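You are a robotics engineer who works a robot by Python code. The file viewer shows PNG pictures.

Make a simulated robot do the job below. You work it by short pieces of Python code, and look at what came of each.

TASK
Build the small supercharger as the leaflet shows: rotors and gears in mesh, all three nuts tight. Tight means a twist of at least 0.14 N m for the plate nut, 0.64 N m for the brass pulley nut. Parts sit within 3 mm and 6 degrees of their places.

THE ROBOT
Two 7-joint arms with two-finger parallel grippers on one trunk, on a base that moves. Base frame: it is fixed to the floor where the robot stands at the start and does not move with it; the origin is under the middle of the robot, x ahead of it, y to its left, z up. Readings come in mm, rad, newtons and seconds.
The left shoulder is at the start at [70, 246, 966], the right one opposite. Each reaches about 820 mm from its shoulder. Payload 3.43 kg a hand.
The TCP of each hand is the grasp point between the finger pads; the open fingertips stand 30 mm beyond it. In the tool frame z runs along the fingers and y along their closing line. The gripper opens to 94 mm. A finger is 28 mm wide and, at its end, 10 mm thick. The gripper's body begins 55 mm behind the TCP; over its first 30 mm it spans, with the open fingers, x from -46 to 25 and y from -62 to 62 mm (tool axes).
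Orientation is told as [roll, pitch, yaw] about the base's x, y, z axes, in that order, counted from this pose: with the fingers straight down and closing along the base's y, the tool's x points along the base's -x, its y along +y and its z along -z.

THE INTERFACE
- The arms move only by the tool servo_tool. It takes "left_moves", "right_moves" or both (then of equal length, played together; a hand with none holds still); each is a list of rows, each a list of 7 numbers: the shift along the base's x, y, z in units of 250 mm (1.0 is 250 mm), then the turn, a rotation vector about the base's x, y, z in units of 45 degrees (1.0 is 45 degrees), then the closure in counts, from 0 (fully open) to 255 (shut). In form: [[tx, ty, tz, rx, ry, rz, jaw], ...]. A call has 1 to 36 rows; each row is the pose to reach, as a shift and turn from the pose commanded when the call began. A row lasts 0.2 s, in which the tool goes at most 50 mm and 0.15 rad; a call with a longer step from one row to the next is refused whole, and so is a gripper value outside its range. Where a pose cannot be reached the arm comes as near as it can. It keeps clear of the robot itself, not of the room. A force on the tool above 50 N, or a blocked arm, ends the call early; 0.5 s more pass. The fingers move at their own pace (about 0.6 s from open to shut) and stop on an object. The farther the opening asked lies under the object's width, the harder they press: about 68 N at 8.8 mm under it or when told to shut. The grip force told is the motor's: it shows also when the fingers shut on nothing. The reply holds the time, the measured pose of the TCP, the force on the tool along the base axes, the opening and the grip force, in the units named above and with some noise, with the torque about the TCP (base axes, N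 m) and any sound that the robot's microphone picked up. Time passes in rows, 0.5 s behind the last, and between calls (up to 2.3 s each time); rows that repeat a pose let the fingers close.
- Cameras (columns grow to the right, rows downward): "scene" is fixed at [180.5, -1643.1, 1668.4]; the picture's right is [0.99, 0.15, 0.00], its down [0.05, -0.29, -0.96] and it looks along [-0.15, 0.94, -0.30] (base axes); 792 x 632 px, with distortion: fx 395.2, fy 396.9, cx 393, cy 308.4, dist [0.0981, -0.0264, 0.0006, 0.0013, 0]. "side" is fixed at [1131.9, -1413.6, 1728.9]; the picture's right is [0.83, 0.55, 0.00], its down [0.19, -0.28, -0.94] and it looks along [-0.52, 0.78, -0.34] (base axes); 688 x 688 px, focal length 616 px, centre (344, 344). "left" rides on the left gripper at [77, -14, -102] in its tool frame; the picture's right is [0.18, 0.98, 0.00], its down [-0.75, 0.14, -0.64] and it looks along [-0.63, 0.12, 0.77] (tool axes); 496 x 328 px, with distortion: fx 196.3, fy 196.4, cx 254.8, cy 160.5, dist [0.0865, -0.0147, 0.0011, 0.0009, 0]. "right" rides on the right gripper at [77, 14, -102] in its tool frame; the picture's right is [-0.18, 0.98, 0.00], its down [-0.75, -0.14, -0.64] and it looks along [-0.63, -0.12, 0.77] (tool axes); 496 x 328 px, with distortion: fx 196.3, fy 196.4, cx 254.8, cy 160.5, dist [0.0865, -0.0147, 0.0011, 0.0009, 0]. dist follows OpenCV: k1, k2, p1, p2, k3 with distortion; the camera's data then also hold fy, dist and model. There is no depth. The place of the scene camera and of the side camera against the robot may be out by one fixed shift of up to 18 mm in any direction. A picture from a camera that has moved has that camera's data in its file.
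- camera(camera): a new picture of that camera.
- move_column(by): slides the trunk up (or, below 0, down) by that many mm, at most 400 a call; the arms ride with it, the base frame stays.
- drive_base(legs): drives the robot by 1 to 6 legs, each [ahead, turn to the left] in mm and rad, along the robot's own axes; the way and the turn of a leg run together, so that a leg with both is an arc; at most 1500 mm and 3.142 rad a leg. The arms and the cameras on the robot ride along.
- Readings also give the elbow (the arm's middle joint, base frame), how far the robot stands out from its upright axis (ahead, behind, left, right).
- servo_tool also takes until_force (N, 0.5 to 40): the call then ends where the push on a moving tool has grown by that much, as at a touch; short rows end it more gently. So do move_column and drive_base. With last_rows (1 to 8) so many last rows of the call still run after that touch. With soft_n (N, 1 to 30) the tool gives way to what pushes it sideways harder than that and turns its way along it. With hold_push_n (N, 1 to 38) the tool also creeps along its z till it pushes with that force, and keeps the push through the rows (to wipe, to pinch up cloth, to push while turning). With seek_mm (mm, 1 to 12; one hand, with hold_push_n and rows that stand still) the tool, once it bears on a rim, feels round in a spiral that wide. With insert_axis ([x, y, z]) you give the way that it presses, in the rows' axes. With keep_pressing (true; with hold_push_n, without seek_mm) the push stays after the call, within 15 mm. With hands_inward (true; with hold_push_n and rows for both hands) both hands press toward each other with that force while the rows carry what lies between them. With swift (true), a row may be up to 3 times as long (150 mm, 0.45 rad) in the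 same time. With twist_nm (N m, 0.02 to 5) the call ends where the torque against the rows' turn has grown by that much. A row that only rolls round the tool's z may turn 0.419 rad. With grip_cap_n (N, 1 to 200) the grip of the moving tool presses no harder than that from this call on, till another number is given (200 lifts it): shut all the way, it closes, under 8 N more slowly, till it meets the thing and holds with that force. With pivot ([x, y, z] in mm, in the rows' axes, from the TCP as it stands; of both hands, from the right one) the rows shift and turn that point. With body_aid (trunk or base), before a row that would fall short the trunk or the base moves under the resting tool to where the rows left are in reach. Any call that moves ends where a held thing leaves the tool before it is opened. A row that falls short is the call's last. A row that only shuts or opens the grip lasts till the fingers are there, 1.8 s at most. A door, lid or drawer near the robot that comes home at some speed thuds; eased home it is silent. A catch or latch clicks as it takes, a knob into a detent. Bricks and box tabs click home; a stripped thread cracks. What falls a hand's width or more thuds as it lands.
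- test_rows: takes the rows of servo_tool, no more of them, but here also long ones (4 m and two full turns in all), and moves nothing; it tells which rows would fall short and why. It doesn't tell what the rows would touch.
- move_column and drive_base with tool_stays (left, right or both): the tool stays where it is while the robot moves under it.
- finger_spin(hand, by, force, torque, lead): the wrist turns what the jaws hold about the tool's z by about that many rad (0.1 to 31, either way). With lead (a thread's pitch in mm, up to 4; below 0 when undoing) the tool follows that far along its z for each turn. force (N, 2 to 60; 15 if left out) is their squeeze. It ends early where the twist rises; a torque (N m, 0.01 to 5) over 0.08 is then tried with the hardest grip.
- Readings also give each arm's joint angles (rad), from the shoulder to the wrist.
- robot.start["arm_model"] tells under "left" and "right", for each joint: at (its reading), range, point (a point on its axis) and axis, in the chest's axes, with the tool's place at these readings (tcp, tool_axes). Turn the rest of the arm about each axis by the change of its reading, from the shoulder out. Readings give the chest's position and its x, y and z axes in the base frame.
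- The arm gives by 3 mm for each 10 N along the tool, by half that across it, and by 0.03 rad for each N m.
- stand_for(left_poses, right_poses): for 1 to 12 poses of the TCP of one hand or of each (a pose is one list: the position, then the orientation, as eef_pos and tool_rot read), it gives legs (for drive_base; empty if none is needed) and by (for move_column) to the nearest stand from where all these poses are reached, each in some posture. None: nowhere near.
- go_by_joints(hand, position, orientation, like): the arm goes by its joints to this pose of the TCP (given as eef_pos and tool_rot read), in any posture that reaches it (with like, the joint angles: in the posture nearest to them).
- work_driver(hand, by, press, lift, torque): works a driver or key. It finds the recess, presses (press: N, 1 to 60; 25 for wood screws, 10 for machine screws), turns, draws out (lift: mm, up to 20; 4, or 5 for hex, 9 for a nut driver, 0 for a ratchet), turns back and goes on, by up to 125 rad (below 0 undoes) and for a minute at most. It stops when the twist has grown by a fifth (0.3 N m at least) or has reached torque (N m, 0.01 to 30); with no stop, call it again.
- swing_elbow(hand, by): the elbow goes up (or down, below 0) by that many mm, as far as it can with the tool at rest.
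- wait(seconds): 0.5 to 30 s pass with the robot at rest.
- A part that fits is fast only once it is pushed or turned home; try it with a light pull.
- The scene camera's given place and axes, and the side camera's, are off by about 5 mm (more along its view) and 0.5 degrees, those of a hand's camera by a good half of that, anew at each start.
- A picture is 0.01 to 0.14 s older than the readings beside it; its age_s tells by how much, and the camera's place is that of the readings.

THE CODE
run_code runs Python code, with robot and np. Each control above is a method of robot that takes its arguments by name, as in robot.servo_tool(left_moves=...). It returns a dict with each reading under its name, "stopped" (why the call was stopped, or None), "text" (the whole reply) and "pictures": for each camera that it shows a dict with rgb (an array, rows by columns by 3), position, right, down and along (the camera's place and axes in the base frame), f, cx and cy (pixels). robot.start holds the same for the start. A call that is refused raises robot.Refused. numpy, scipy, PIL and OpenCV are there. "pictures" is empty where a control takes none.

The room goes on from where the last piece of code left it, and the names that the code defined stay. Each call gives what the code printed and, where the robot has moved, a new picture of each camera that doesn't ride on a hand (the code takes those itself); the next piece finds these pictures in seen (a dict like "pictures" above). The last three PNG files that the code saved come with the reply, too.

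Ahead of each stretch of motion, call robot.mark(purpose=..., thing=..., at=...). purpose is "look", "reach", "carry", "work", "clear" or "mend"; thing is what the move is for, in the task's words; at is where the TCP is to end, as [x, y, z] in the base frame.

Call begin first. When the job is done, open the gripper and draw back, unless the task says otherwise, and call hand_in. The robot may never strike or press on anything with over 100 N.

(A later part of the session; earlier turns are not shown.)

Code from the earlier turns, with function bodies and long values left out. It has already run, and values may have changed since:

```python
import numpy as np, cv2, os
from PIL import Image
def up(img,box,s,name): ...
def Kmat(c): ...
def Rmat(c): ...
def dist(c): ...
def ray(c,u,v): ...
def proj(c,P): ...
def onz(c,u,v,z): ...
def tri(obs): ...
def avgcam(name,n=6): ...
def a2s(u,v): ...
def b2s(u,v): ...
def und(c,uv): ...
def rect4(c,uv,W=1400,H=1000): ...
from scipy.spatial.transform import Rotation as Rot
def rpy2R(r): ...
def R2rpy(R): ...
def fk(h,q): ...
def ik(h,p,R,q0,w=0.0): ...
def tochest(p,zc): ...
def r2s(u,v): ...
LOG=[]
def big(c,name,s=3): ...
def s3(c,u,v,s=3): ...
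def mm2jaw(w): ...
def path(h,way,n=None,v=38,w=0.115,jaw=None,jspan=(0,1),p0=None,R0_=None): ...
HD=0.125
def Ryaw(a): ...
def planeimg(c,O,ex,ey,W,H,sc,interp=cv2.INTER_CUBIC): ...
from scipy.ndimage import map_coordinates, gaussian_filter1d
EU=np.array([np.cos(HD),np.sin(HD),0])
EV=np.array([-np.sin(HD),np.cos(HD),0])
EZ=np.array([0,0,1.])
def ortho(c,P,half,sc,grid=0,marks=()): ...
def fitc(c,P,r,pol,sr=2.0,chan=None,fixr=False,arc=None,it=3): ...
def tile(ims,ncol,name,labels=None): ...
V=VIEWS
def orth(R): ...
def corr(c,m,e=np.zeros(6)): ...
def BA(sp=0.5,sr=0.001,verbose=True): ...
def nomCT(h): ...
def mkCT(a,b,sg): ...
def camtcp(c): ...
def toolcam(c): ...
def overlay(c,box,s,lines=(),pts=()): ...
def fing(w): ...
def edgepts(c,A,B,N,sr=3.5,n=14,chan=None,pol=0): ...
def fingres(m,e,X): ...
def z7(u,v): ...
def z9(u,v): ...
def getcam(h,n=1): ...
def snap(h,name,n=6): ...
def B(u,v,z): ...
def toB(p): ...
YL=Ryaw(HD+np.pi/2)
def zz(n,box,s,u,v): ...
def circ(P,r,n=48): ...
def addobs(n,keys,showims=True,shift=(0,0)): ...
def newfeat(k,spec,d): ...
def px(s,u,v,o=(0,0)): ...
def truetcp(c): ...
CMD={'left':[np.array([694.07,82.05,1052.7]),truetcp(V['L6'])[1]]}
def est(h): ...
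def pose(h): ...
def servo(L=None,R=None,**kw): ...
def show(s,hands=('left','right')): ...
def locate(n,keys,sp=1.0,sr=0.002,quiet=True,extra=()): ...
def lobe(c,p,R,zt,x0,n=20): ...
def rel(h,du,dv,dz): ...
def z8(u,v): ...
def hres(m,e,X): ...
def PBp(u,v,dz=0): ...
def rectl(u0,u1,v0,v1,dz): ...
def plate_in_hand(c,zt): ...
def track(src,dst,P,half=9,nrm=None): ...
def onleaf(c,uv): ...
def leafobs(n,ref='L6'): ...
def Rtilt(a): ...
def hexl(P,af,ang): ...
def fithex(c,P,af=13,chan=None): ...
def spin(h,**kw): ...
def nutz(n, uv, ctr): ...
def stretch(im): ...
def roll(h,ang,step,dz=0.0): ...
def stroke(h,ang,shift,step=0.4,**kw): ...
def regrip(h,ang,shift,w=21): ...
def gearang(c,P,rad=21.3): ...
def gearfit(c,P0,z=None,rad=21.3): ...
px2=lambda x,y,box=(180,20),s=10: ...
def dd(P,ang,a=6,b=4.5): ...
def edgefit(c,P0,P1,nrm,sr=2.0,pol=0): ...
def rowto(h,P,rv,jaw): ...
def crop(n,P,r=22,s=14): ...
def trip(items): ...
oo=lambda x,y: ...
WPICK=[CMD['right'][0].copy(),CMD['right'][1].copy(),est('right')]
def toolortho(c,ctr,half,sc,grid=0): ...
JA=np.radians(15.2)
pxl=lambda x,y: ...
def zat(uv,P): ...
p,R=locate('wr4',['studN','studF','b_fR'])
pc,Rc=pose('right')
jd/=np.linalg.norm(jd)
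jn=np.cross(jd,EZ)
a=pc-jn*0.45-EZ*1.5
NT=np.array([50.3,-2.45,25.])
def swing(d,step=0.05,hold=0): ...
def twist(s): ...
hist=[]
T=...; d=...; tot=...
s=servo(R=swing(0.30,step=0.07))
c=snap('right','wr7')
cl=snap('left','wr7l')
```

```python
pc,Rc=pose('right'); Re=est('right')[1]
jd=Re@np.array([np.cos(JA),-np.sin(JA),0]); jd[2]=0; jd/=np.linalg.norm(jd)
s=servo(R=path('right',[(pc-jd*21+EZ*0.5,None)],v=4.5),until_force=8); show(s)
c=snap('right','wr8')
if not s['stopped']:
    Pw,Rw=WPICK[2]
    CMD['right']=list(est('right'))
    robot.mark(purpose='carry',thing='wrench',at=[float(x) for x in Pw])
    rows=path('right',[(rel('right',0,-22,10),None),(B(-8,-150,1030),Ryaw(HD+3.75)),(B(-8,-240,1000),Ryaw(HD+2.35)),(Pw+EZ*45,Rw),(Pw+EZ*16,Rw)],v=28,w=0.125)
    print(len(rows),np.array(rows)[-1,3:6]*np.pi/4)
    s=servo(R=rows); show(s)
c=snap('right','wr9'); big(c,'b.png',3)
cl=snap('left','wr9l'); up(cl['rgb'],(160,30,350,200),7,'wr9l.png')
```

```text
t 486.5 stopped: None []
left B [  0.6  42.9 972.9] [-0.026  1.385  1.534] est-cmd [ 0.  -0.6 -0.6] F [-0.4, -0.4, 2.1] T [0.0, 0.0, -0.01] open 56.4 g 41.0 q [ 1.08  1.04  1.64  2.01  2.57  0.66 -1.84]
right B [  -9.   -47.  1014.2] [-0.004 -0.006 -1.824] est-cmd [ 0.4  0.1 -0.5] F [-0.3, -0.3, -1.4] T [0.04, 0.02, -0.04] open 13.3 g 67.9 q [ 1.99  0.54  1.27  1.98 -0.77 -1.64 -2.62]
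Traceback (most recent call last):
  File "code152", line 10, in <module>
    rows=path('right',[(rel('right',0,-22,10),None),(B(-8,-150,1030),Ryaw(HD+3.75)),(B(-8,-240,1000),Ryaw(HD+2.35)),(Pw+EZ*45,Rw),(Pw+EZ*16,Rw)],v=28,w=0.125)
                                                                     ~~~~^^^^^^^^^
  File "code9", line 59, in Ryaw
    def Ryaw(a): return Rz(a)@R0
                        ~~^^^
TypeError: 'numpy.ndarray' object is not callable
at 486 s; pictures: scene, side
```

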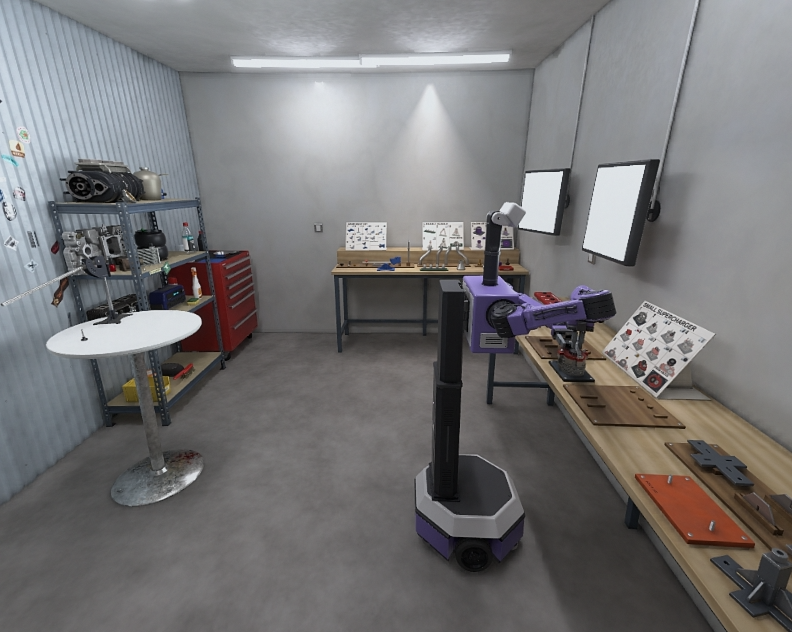

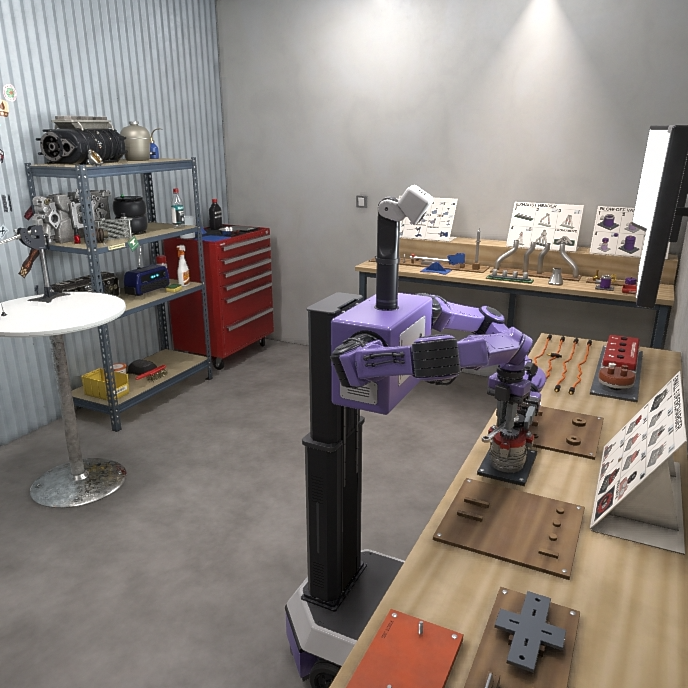

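```python
def Rz(a): return Rot.from_rotvec([0,0,a]).as_matrix()
print(np.abs(Ryaw(HD+np.pi/2)-YL).max())
p,R=locate('wr8',['studN','studF','b_fR'])
GRc=B(0.2,-21.9,958.8)
def gearang_arc(c,P,arcs,rad=21.3):
    g=c['rgb'].astype(float)[...,2]; a=0
    for a0,a1 in arcs:
        th=np.radians(np.arange(a0,a1,0.5)); D=np.outer(np.cos(th),EU)+np.outer(np.sin(th),EV)
        uv=proj(c,P+D*rad); I=map_coordinates(g,[uv[:,1],uv[:,0]],order=3); a=a+((I-I.mean())*np.exp(18j*th)).sum()
    return np.degrees(np.angle(a)/18)
for n in ['wr3','wr6','wr8']: print(n,gearang_arc(V[n],GRc,[(-50,10)]),gearang_arc(V[n],GRc,[(180,220)]))
tile([ortho(V[n],B(0,-5,958.8),(45,40),10,grid=0) for n in ['wr3','wr8']],2,'o.png')
cl=snap('left','wr8l'); 
tile([np.array(Image.fromarray(V[n]['rgb'][70:190,200:320]).resize((840,840),Image.BICUBIC)) for n in ['l3','wr8l']],2,'o2.png')
```

```text
0.0
wr8 TCP B [  -9.07  -46.96 1013.76] [-0.0038 -0.0068 -1.8235] vs cmd [-0.04 -0.01 -0.46] [('studN', 3.0, [0.0, -0.0]), ('studF', 2.9, [-0.1, -0.0]), ('b_fR', 4.9, [-0.0, 0.2])]
wr3 1.8029104175160025 1.792393988789589
wr6 -9.634533925562906 1.1701814828296166
wr8 6.554468772152558 4.762725158685198
at 486 s; pictures: o.png, o2.png
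```

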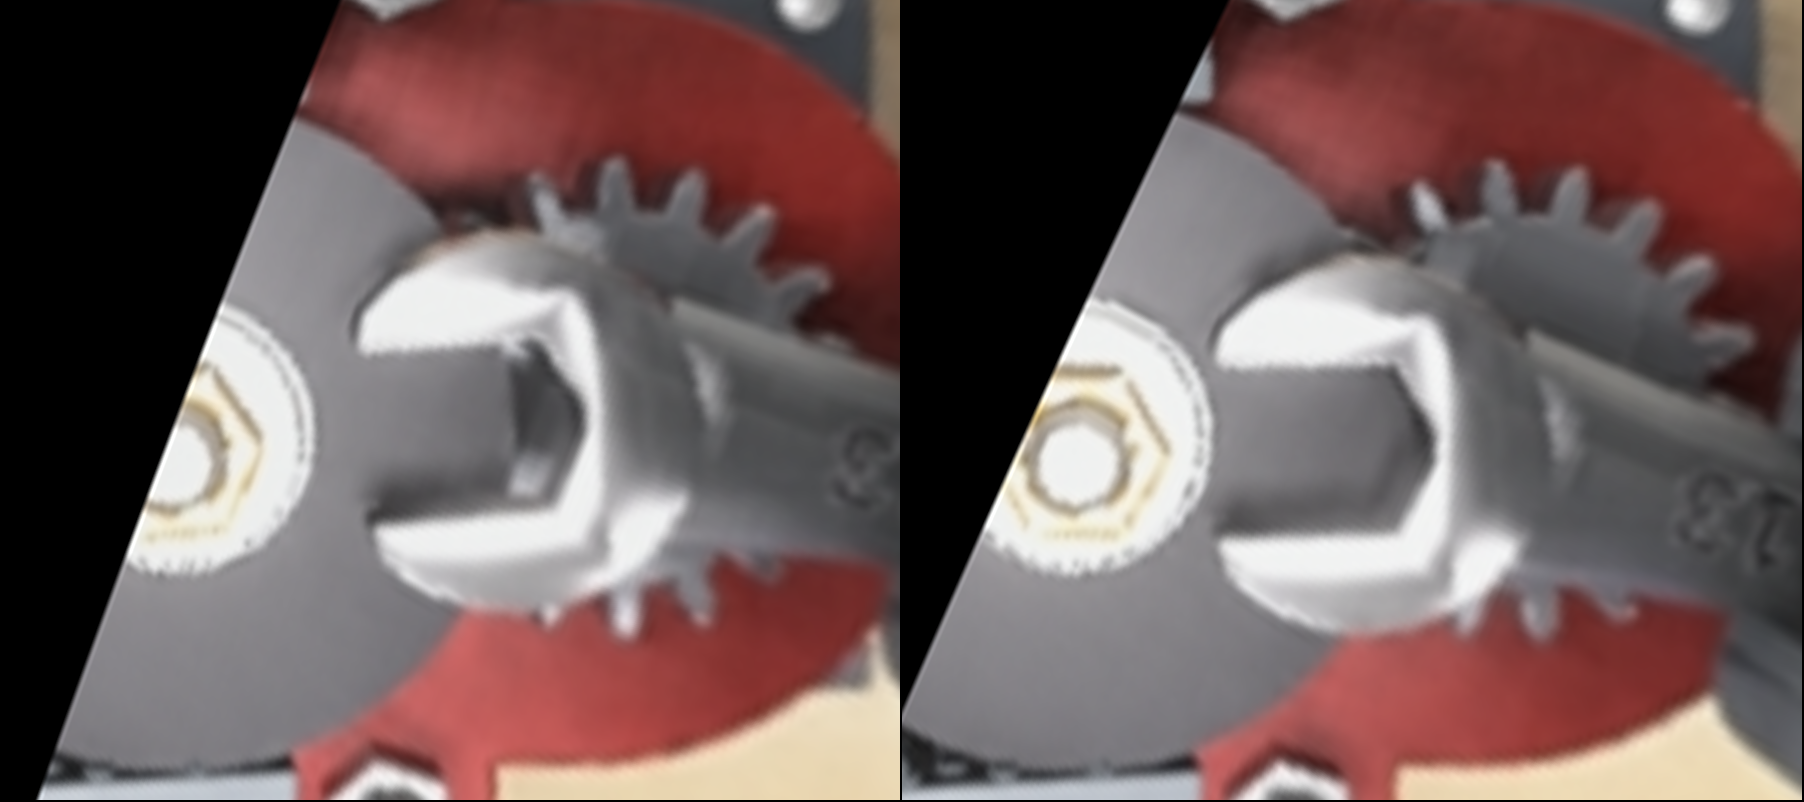

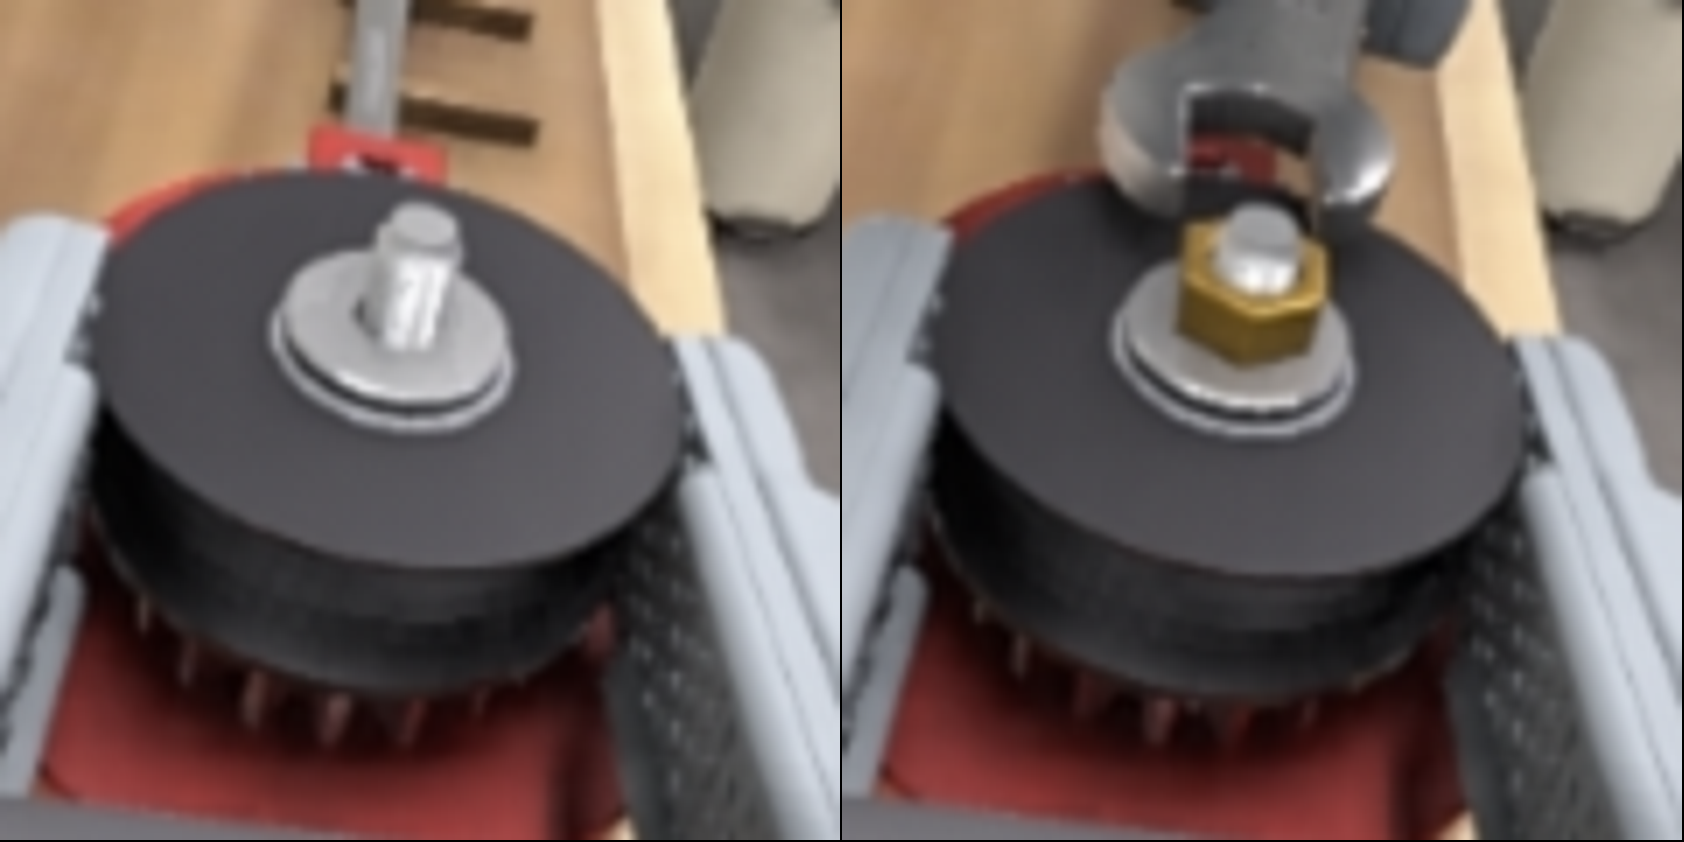

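```python
CMD['right']=list(est('right'))
Pw,Rw=WPICK[2]
robot.mark(purpose='carry',thing='wrench',at=[float(x) for x in Pw])
s=servo(R=path('right',[(rel('right',5,-26,5),None)],v=12)); show(s)
c=snap('right','wr9'); p,R=locate('wr9',['studN','studF','b_fR'])
Image.fromarray(ortho(c,GRc,28,18,grid=2)).save('o.png')
print(gearang_arc(c,GRc,[(-20,60)]),gearang_arc(c,GRc,[(120,200)]))
```

```text
t 487.6 stopped: None []
left B [  0.6  42.8 972.8] [-0.027  1.385  1.533] est-cmd [ 0.  -0.7 -0.7] F [-0.1, 0.2, 0.5] T [-0.02, 0.02, -0.01] open 56.4 g 40.6 q [ 1.09  1.04  1.64  2.02  2.57  0.66 -1.83]
right B [  -5.3  -72.3 1018.7] [-0.005 -0.005 -1.823] est-cmd [-1.3  0.6 -0.5] F [0.4, -0.6, -0.9] T [0.03, 0.0, 0.0] open 13.3 g 67.6 q [ 2.    0.62  1.27  2.01 -0.76 -1.67 -2.64]
wr9 TCP B [  -4.93  -72.12 1019.3 ] [-0.0058 -0.0056 -1.83  ] vs cmd [-0.9   0.83  0.08] [('studN', 3.3, [-0.1, -0.1]), ('studF', 0.8, [0.8, 0.6]), ('b_fR', 5.0, [-0.1, -0.3])]
4.451419922024693 6.529338485941598
at 488 s; pictures: scene, side, o.png
```

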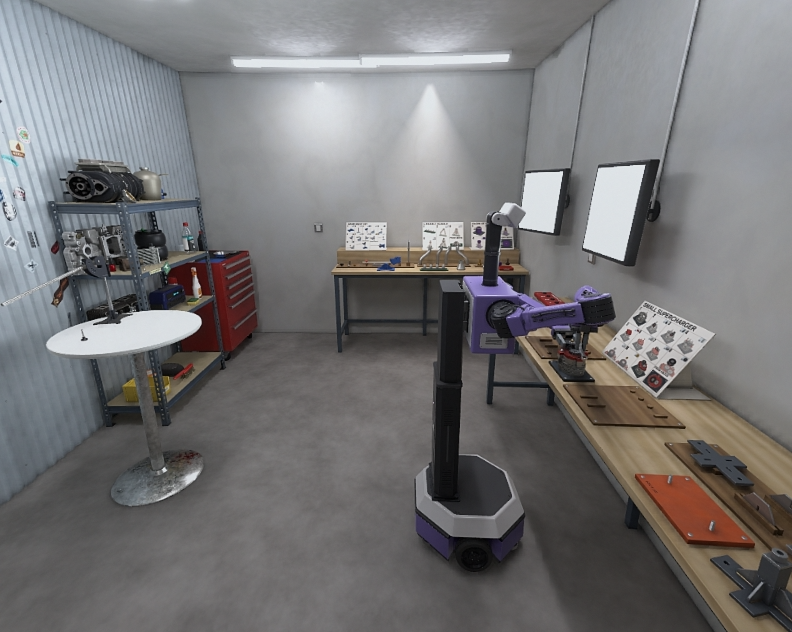

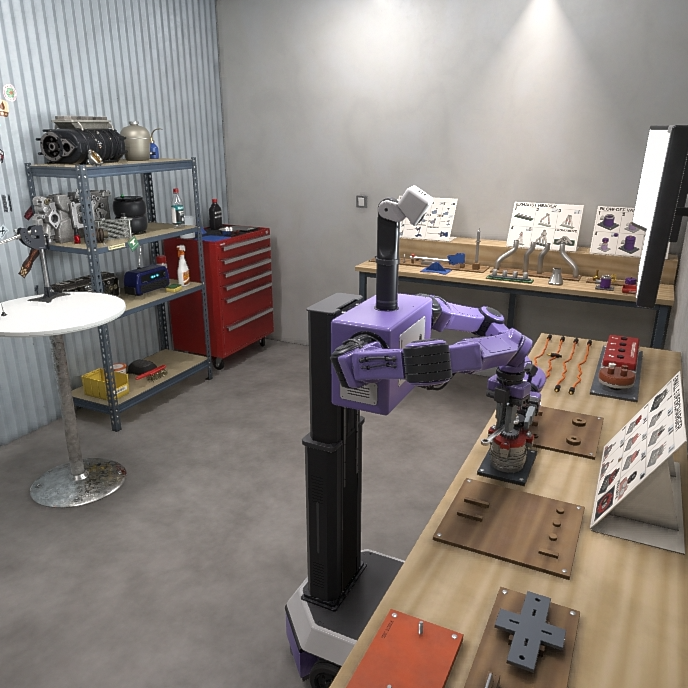

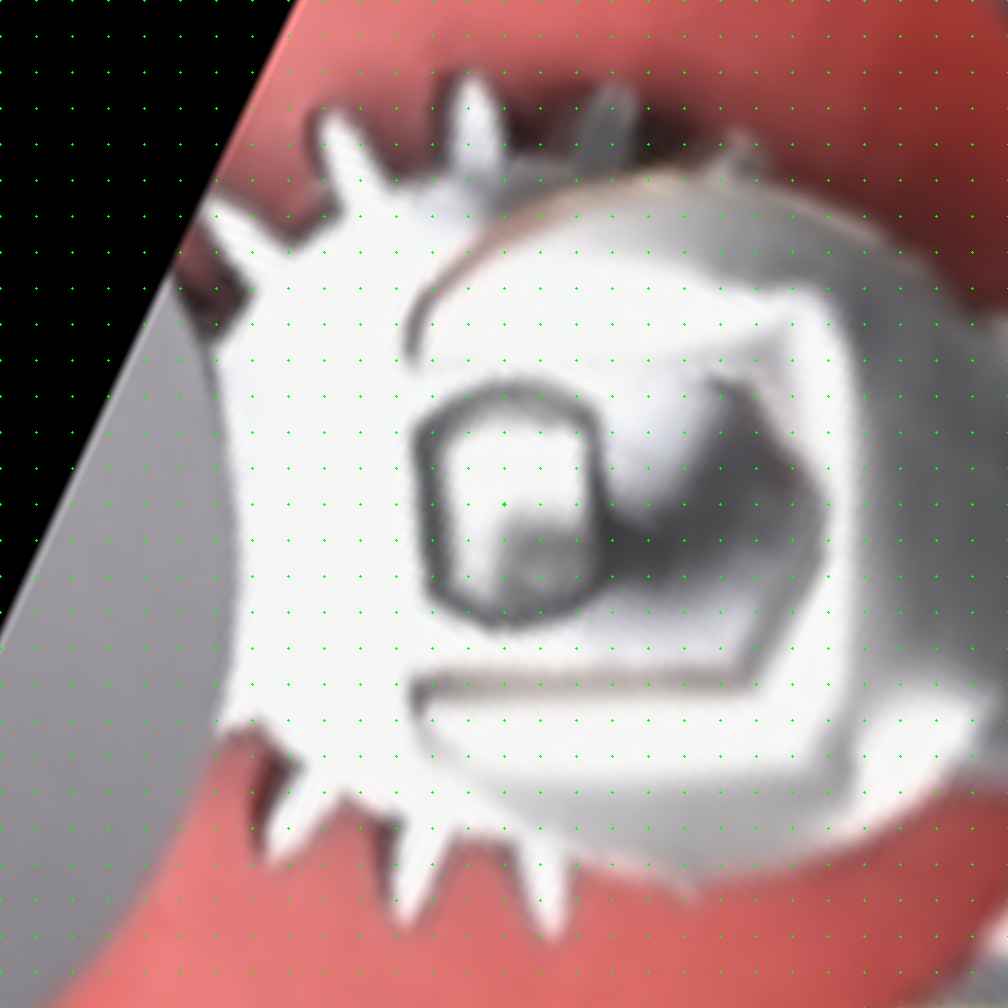

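```python
r=B(0.5,42.8,0)-B(0,22,0); d=0.078
rows=[[*map(float,(Rz(d*t)@r-r)/250),0.,0.,float(d*t/(np.pi/4)),255.] for t in (0.25,0.6,0.87,1.0)]
robot.mark(purpose='work',thing='pulley',at=[float(x) for x in est('left')[0]+Rz(d)@r-r])
s=servo(L=rows); show(s)
c=snap('right','wr10'); p,R=locate('wr10',['studN','b_fR'])
Image.fromarray(ortho(c,GRc,28,18,grid=2)).save('o.png')
print(gearang_arc(c,GRc,[(-10,50)]),gearang_arc(c,GRc,[(130,190)]))
```

```text
t 488.8 stopped: None []
left B [ -1.2  42.8 974.3] [-0.022  1.386  1.617] est-cmd [-0.2 -0.7  0.8] F [-0.4, -0.5, 0.3] T [0.0, 0.0, -0.01] open 56.4 g 41.4 q [ 1.04  1.07  1.68  2.08  2.57  0.54 -1.77]
right B [  -5.3  -72.1 1018.9] [-0.006 -0.006 -1.823] est-cmd [-1.3  0.8 -0.3] F [0.0, 0.6, -0.2] T [-0.01, 0.02, 0.0] open 13.3 g 68.4 q [ 2.    0.62  1.27  2.01 -0.76 -1.68 -2.64]
wr10 TCP B [  -4.91  -71.54 1018.94] [-0.0049 -0.0074 -1.8243] vs cmd [-0.88  1.41 -0.28] [('studN', 3.2, [0.0, -0.0]), ('b_fR', 5.0, [0.0, 0.2])]
3.4842044853576732 4.460212142944488
at 489 s; pictures: scene, side, o.png
```

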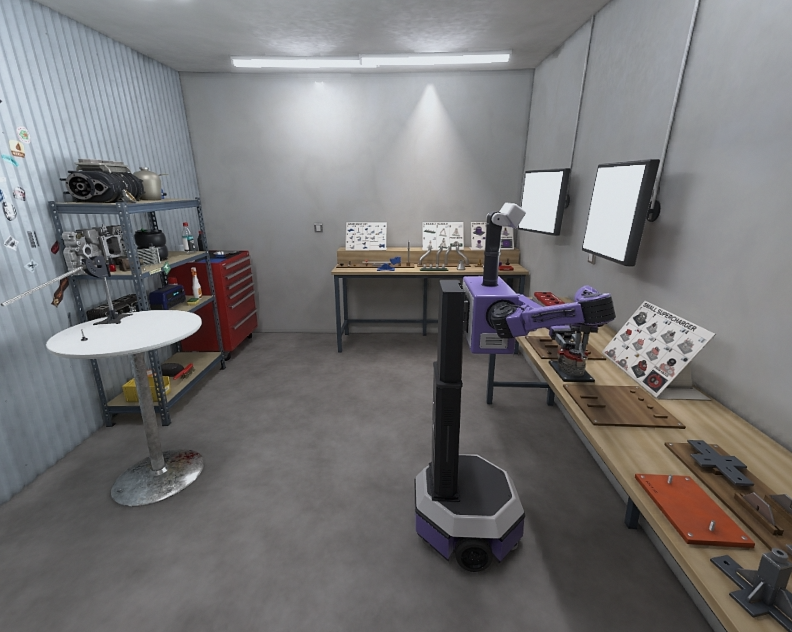

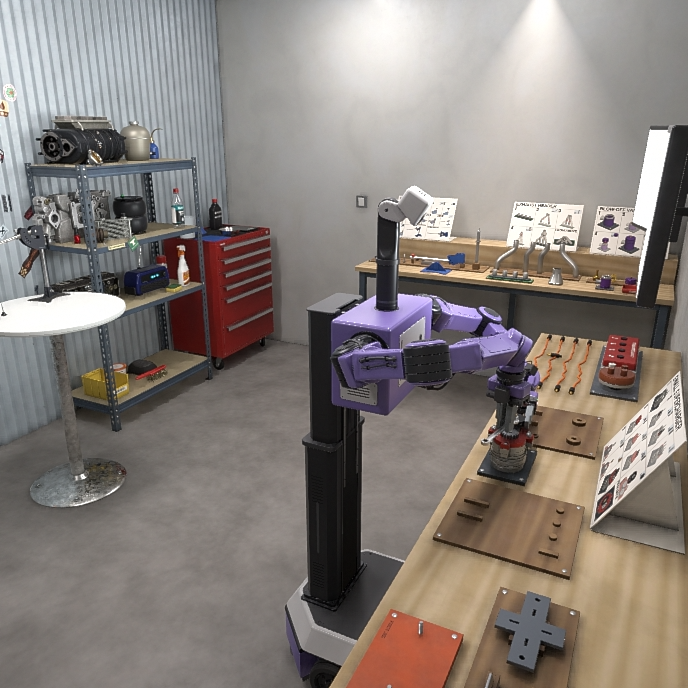

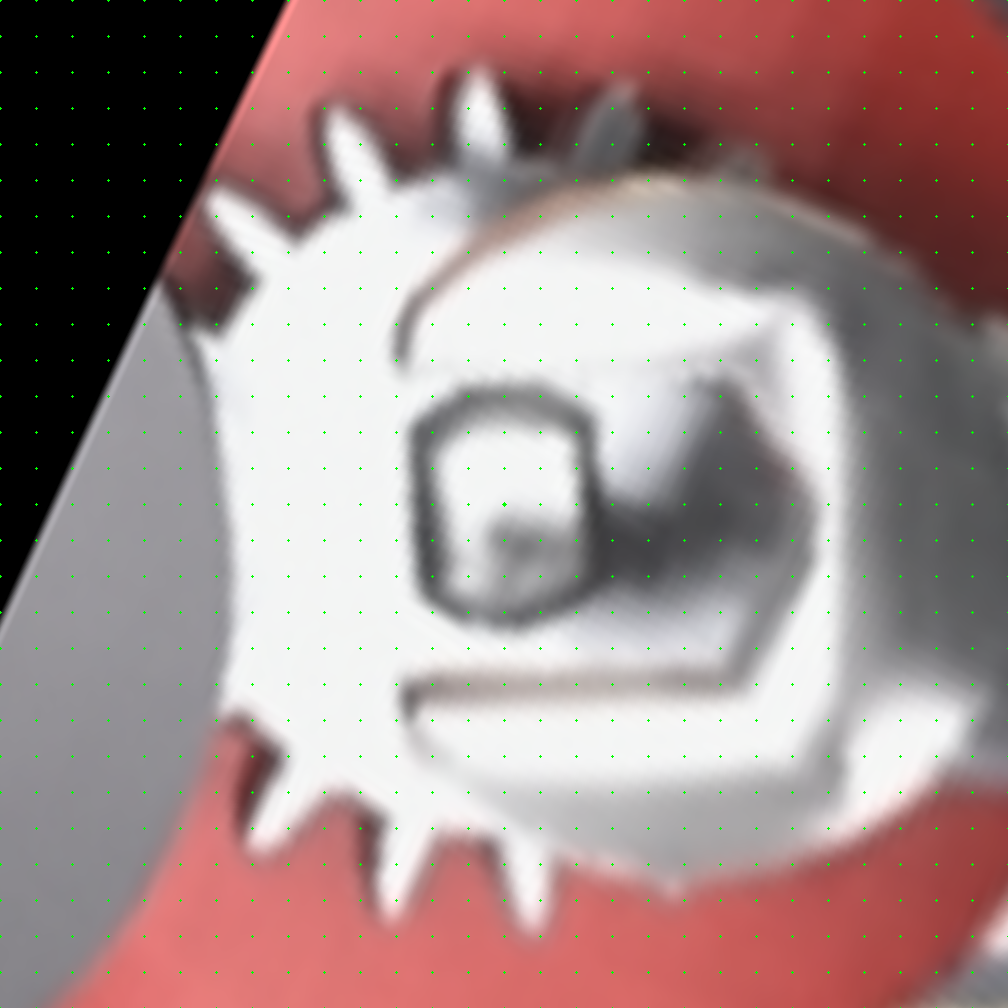

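```python
CMD['left']=list(est('left'))
robot.mark(purpose='clear',thing='pulley',at=[float(x) for x in B(-10,175,1040)])
jo=mm2jaw(76)
zl=CMD['left'][1][:,2]; pl=CMD['left'][0]
rows=[[0.,0,0,0,0,0,jo]]+path('left',[(pl-zl*45,None),(B(-8,135,1010),None),(B(-10,175,1040),None)],v=20,jaw=jo,jspan=(-1,0))
for i,r_ in enumerate(rows[6:]): r_[6]=max(0.,jo-(i+1)*15)
s=servo(L=rows); show(s)
cl=snap('left','f1l'); up(cl['rgb'],(190,50,330,170),9,'f1l.png')
CMD['right']=list(est('right'))
robot.mark(purpose='carry',thing='wrench',at=[float(x) for x in Pw])
rows=path('right',[(B(-8,-150,1030),Ryaw(HD+3.75)),(B(-8,-240,1000),Ryaw(HD+2.35)),(Pw+EZ*45,Rw),(Pw+EZ*16,Rw)],v=28,w=0.125)
print(len(rows),np.array(rows)[-1,3:6]*np.pi/4)
s=servo(R=rows); show(s)
c=snap('right','wr11'); big(c,'b.png',3)
```

```text
t 491.7 stopped: None []
left B [ -10.2  175.7 1039.2] [-0.021  1.382  1.611] est-cmd [-0.2  0.7 -0.8] F [0.7, 0.8, -0.5] T [-0.04, 0.01, -0.02] open 93.1 g 0.1 q [ 1.08  1.49  1.8   2.14  2.63  0.96 -1.92]
right B [  -5.3  -72.1 1018.8] [-0.006 -0.006 -1.823] est-cmd [-1.3  0.9 -0.4] F [-0.4, 0.0, -0.1] T [0.01, -0.03, -0.01] open 13.3 g 68.1 q [ 2.    0.62  1.27  2.01 -0.76 -1.68 -2.64]
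29 [ 0.00436703 -0.00321388 -2.9045077 ]
t 498.0 stopped: None []
left B [  -9.8  175.6 1039.4] [-0.021  1.383  1.612] est-cmd [ 0.2  0.6 -0.6] F [-0.6, 0.1, 0.7] T [-0.04, 0.01, 0.02] open 93.1 g 0.0 q [ 1.08  1.48  1.8   2.14  2.63  0.96 -1.92]
right B [  -7.2 -263.3  914.3] [-0.009 -0.002  1.556] est-cmd [1.  0.5 0.6] F [1.0, 0.4, -1.2] T [-0.05, 0.02, 0.0] open 13.3 g 68.1 q [ 2.32  1.04  0.54  2.17 -1.1  -1.28 -0.29]
at 498 s; pictures: scene, side, f1l.png, b.png
```

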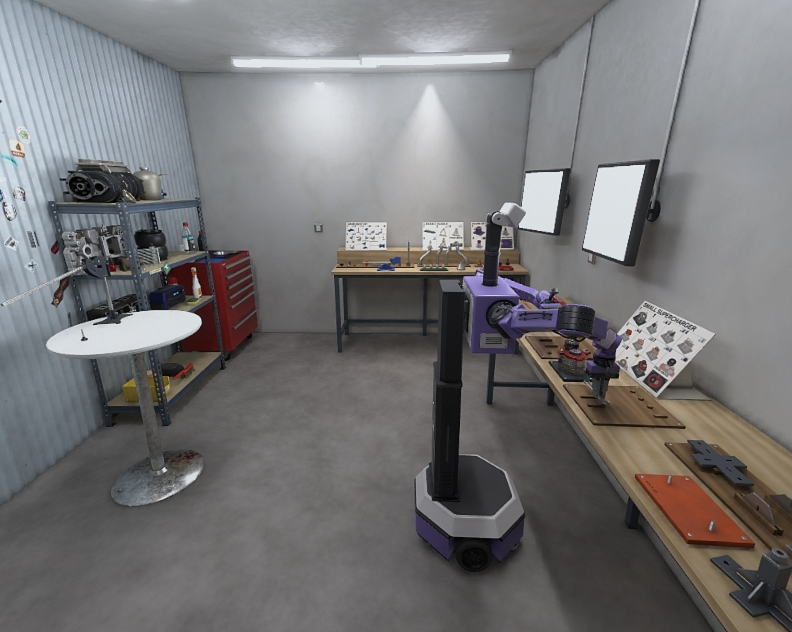

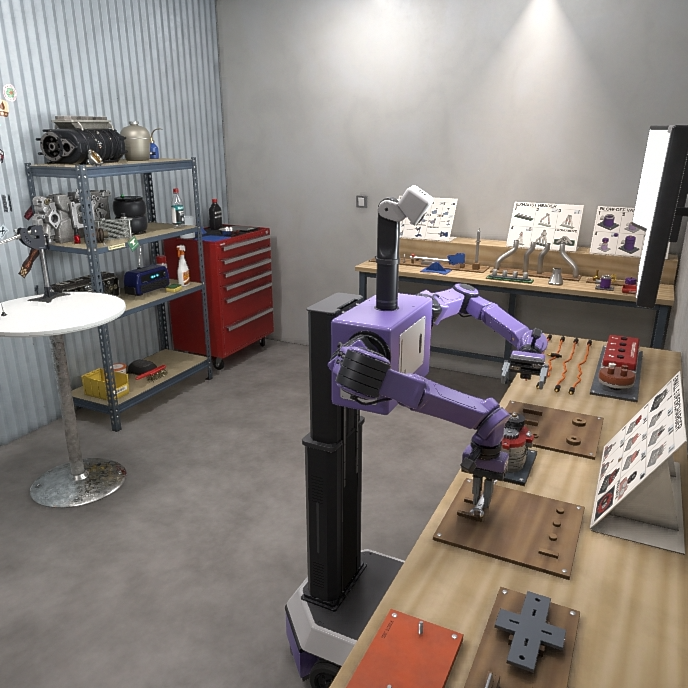

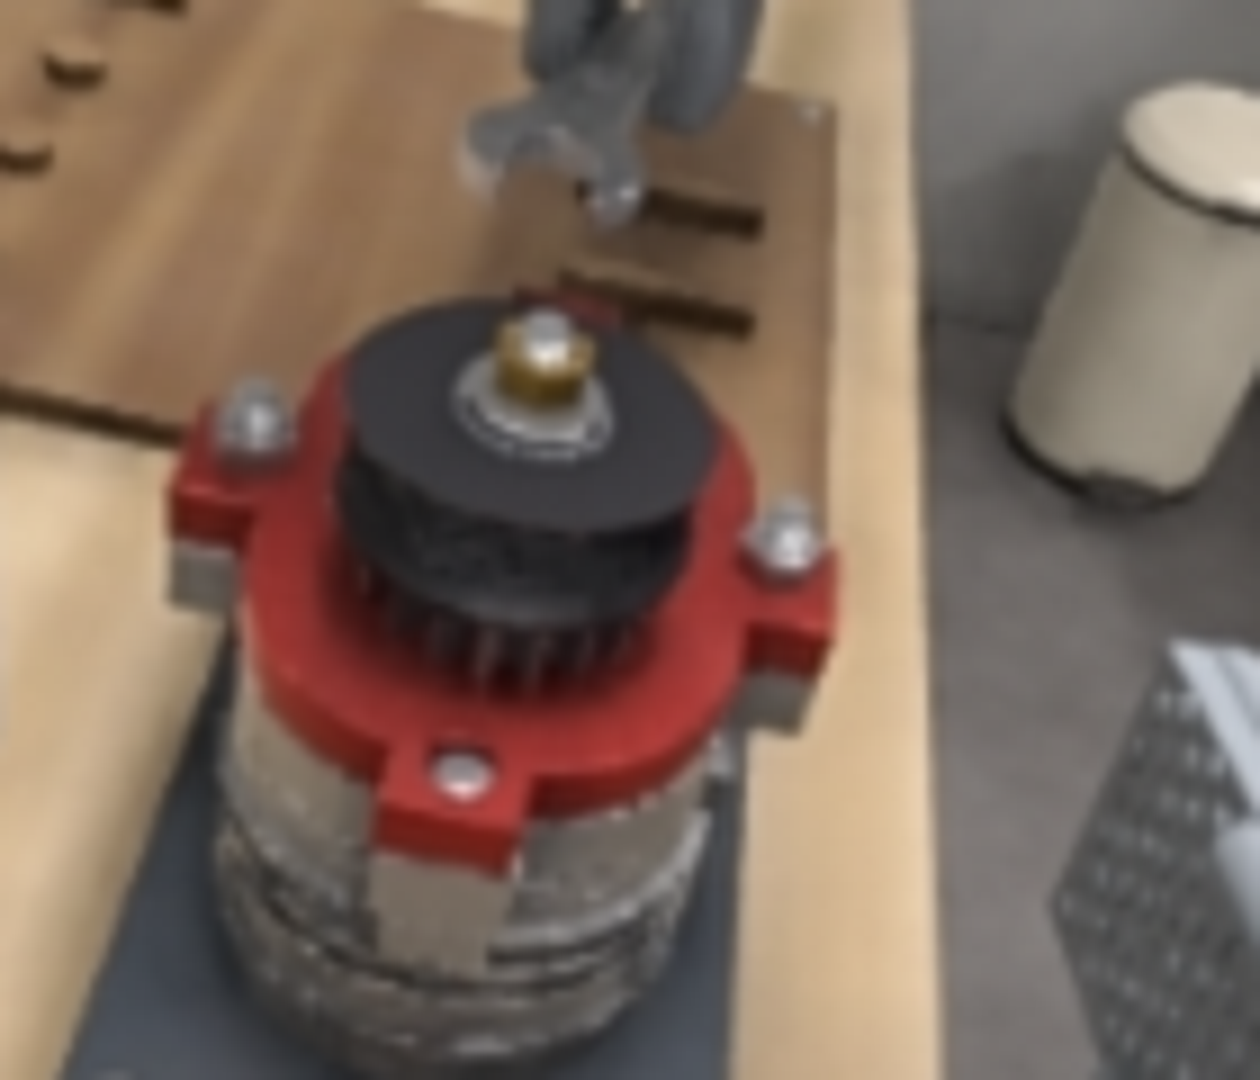

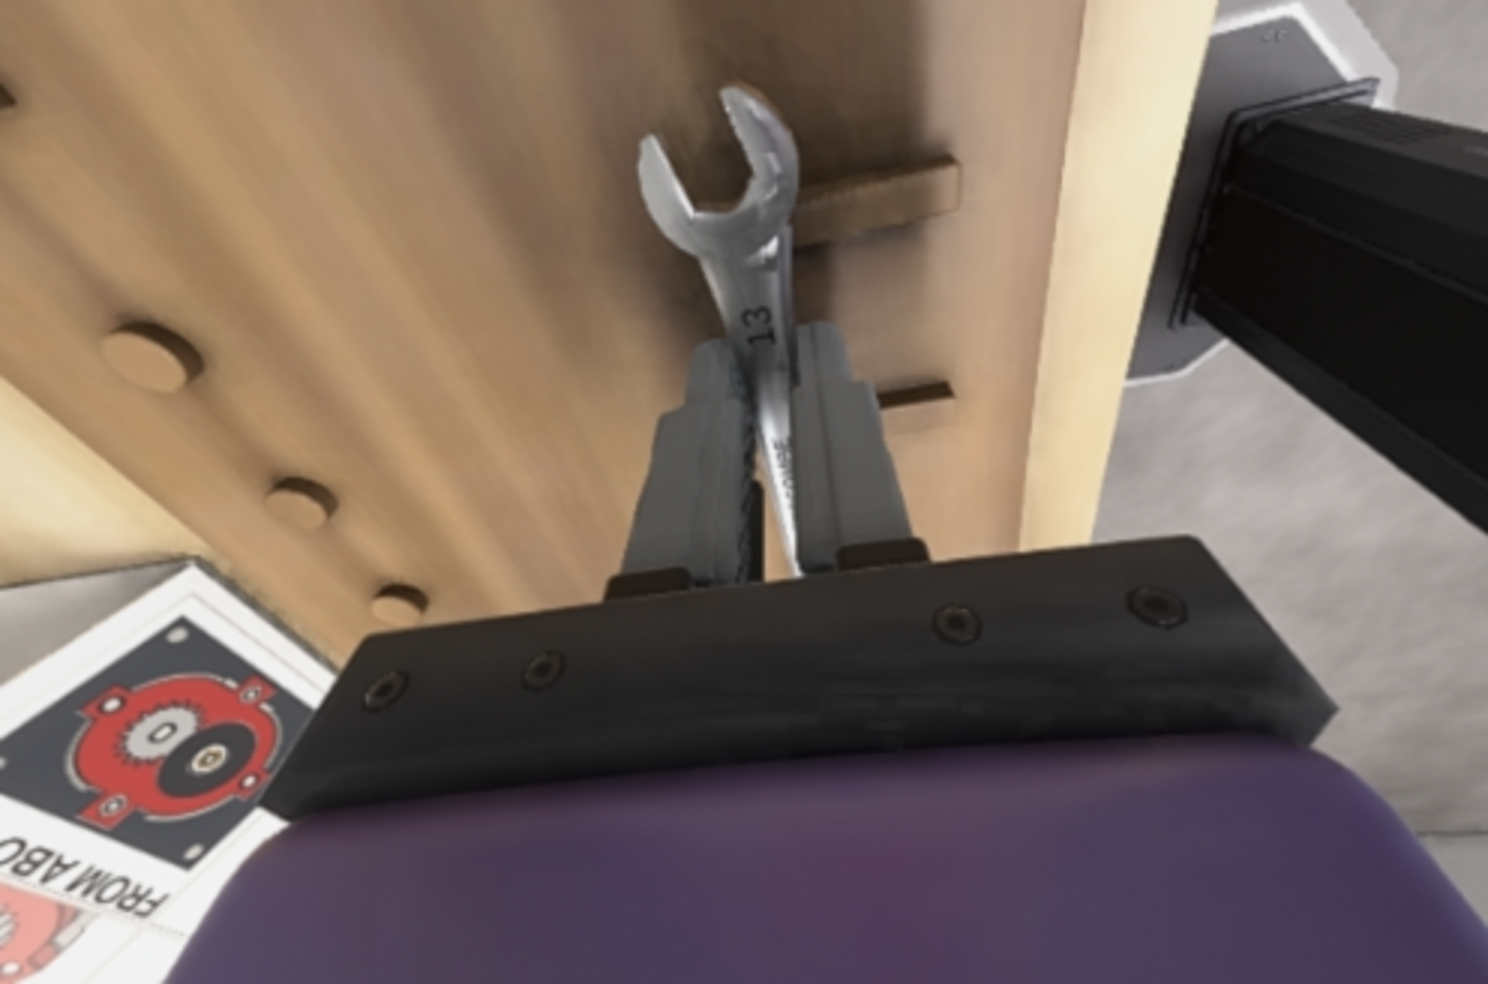

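```python
s=servo(R=path('right',[(rel('right',-1.2,-1.2,-8),None),(rel('right',-1.2,-1.2,-18.5),None)],v=3),until_force=3); show(s,['right'])
c=snap('right','wr12')
tile([np.array(Image.fromarray(V[n]['rgb'][10:200,190:340]).resize((750,950),Image.BICUBIC)) for n in ['wr2','wr12']],2,'o.png')
```

```text
t 500.0 stopped: None []
right B [  -8.6 -265.5  896.6] [-0.009 -0.002  1.557] est-cmd [ 0.9 -0.5  1.4] F [-0.1, -0.8, 0.0] T [0.0, 0.02, -0.01] open 13.3 g 67.8 q [ 2.26  1.05  0.56  2.15 -1.16 -1.25 -0.29]
at 500 s; pictures: scene, side, o.png
```

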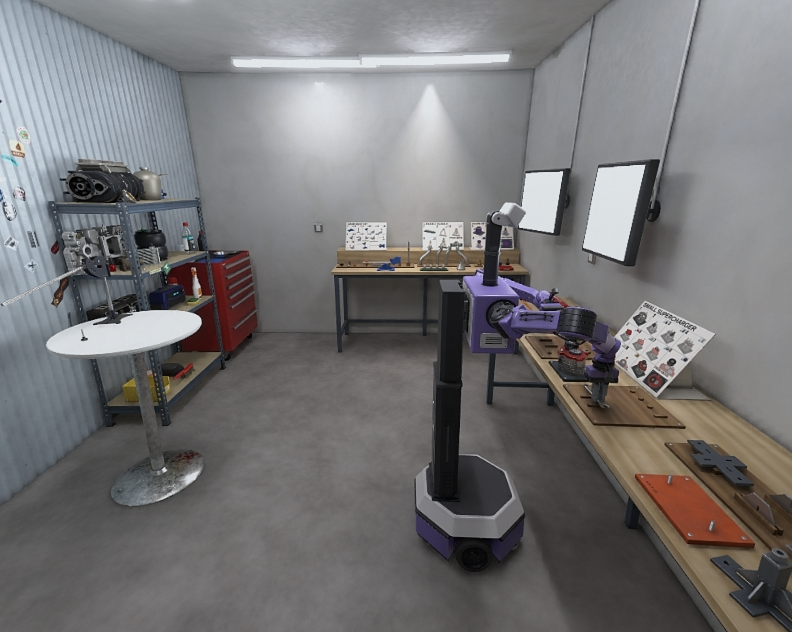

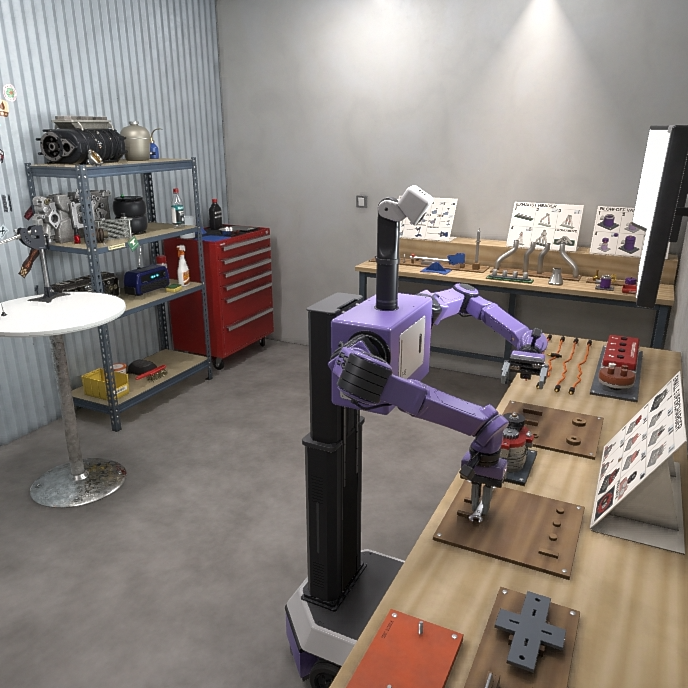

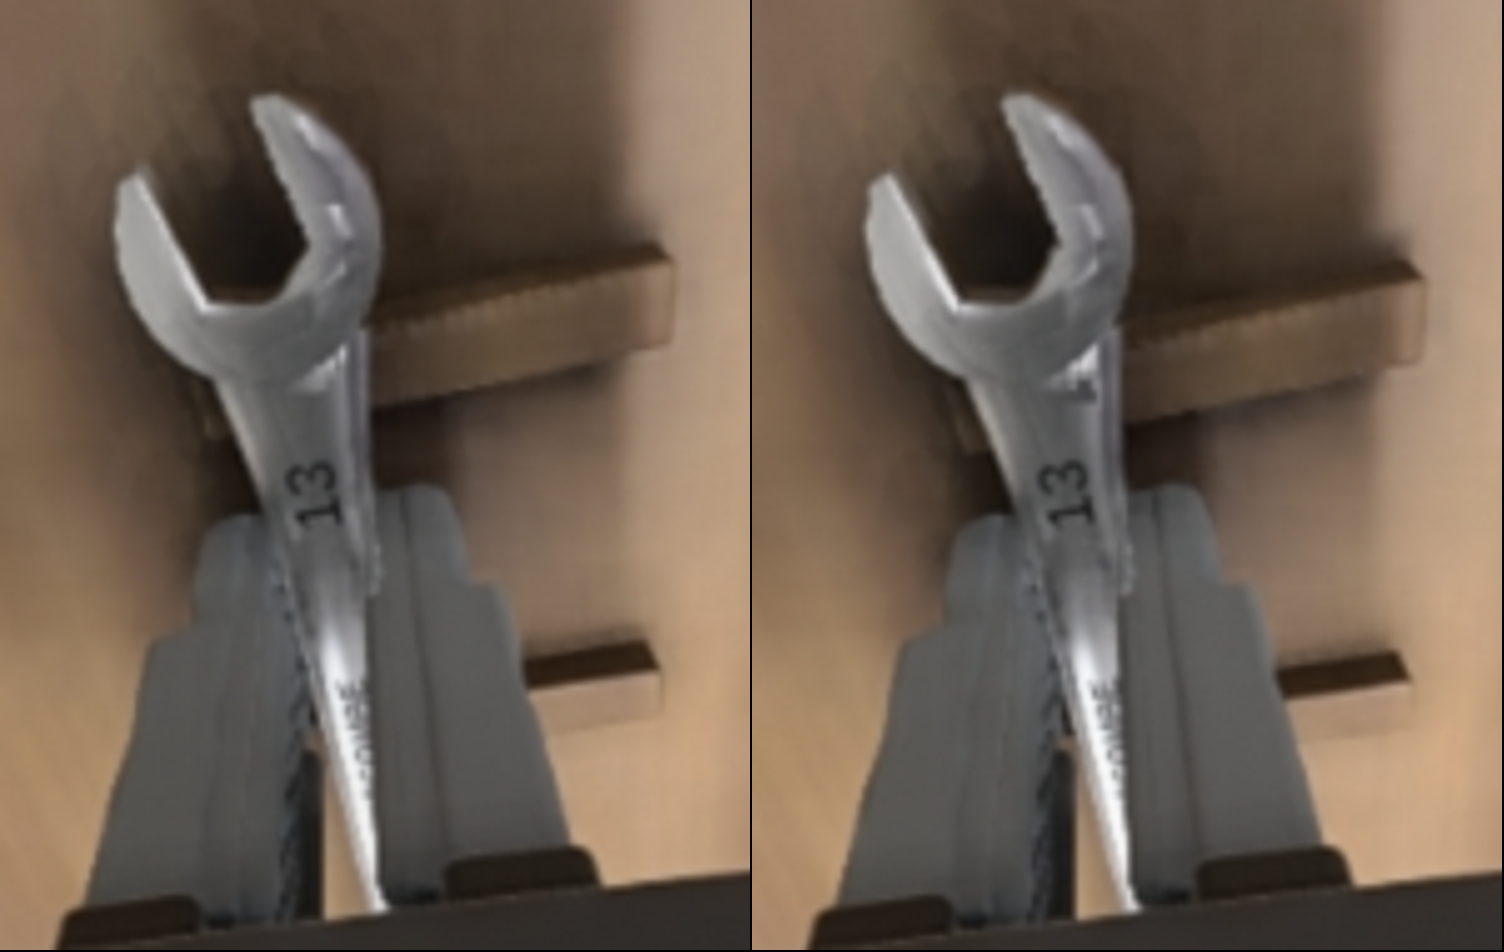

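```python
robot.mark(purpose='clear',thing='wrench',at=[float(x) for x in B(0,-110,1085)])
jo=mm2jaw(30)
s=servo(R=[[0.,0,0,0,0,0,jo]]+path('right',[(rel('right',0,0,30),None)],v=11,jaw=jo,jspan=(-1,0))); show(s,['right'])
c=snap('right','f2r'); big(c,'b.png',3)
s=servo(R=path('right',[(rel('right',0,10,55),None),(B(0,-110,1085),None)],v=32,jaw=0.,jspan=(0.15,0.7))); show(s)
c=snap('right','f3r'); up(c['rgb'],(190,85,330,205),9,'f3r.png')
cl=snap('left','f3l'); up(cl['rgb'],(190,40,330,170),9,'f3l.png')
```

```text
t 501.9 stopped: None []
right B [  -9.4 -265.2  924.7] [-0.011 -0.002  1.558] est-cmd [ 0.1 -0.2 -0.5] F [0.2, 0.6, -0.1] T [-0.01, 0.01, 0.01] open 30.4 g 0.1 q [ 2.35  1.07  0.55  2.18 -1.08 -1.32 -0.29]
t 504.4 stopped: None []
left B [  -9.8  175.6 1039.4] [-0.021  1.383  1.612] est-cmd [ 0.2  0.6 -0.6] F [0.2, 0.3, -1.0] T [0.03, 0.02, 0.01] open 93.1 g 0.1 q [ 1.08  1.49  1.8   2.14  2.63  0.96 -1.92]
right B [  -0.2 -111.2 1084.5] [-0.008 -0.002  1.555] est-cmd [-0.2 -1.2 -0.5] F [1.2, -0.8, -0.4] T [0.04, 0.01, -0.04] open 94.1 g 0.1 q [ 2.52  0.59  0.89  2.01 -0.46 -1.49 -0.08]
at 504 s; pictures: scene, side, b.png, f3r.png, f3l.png
```

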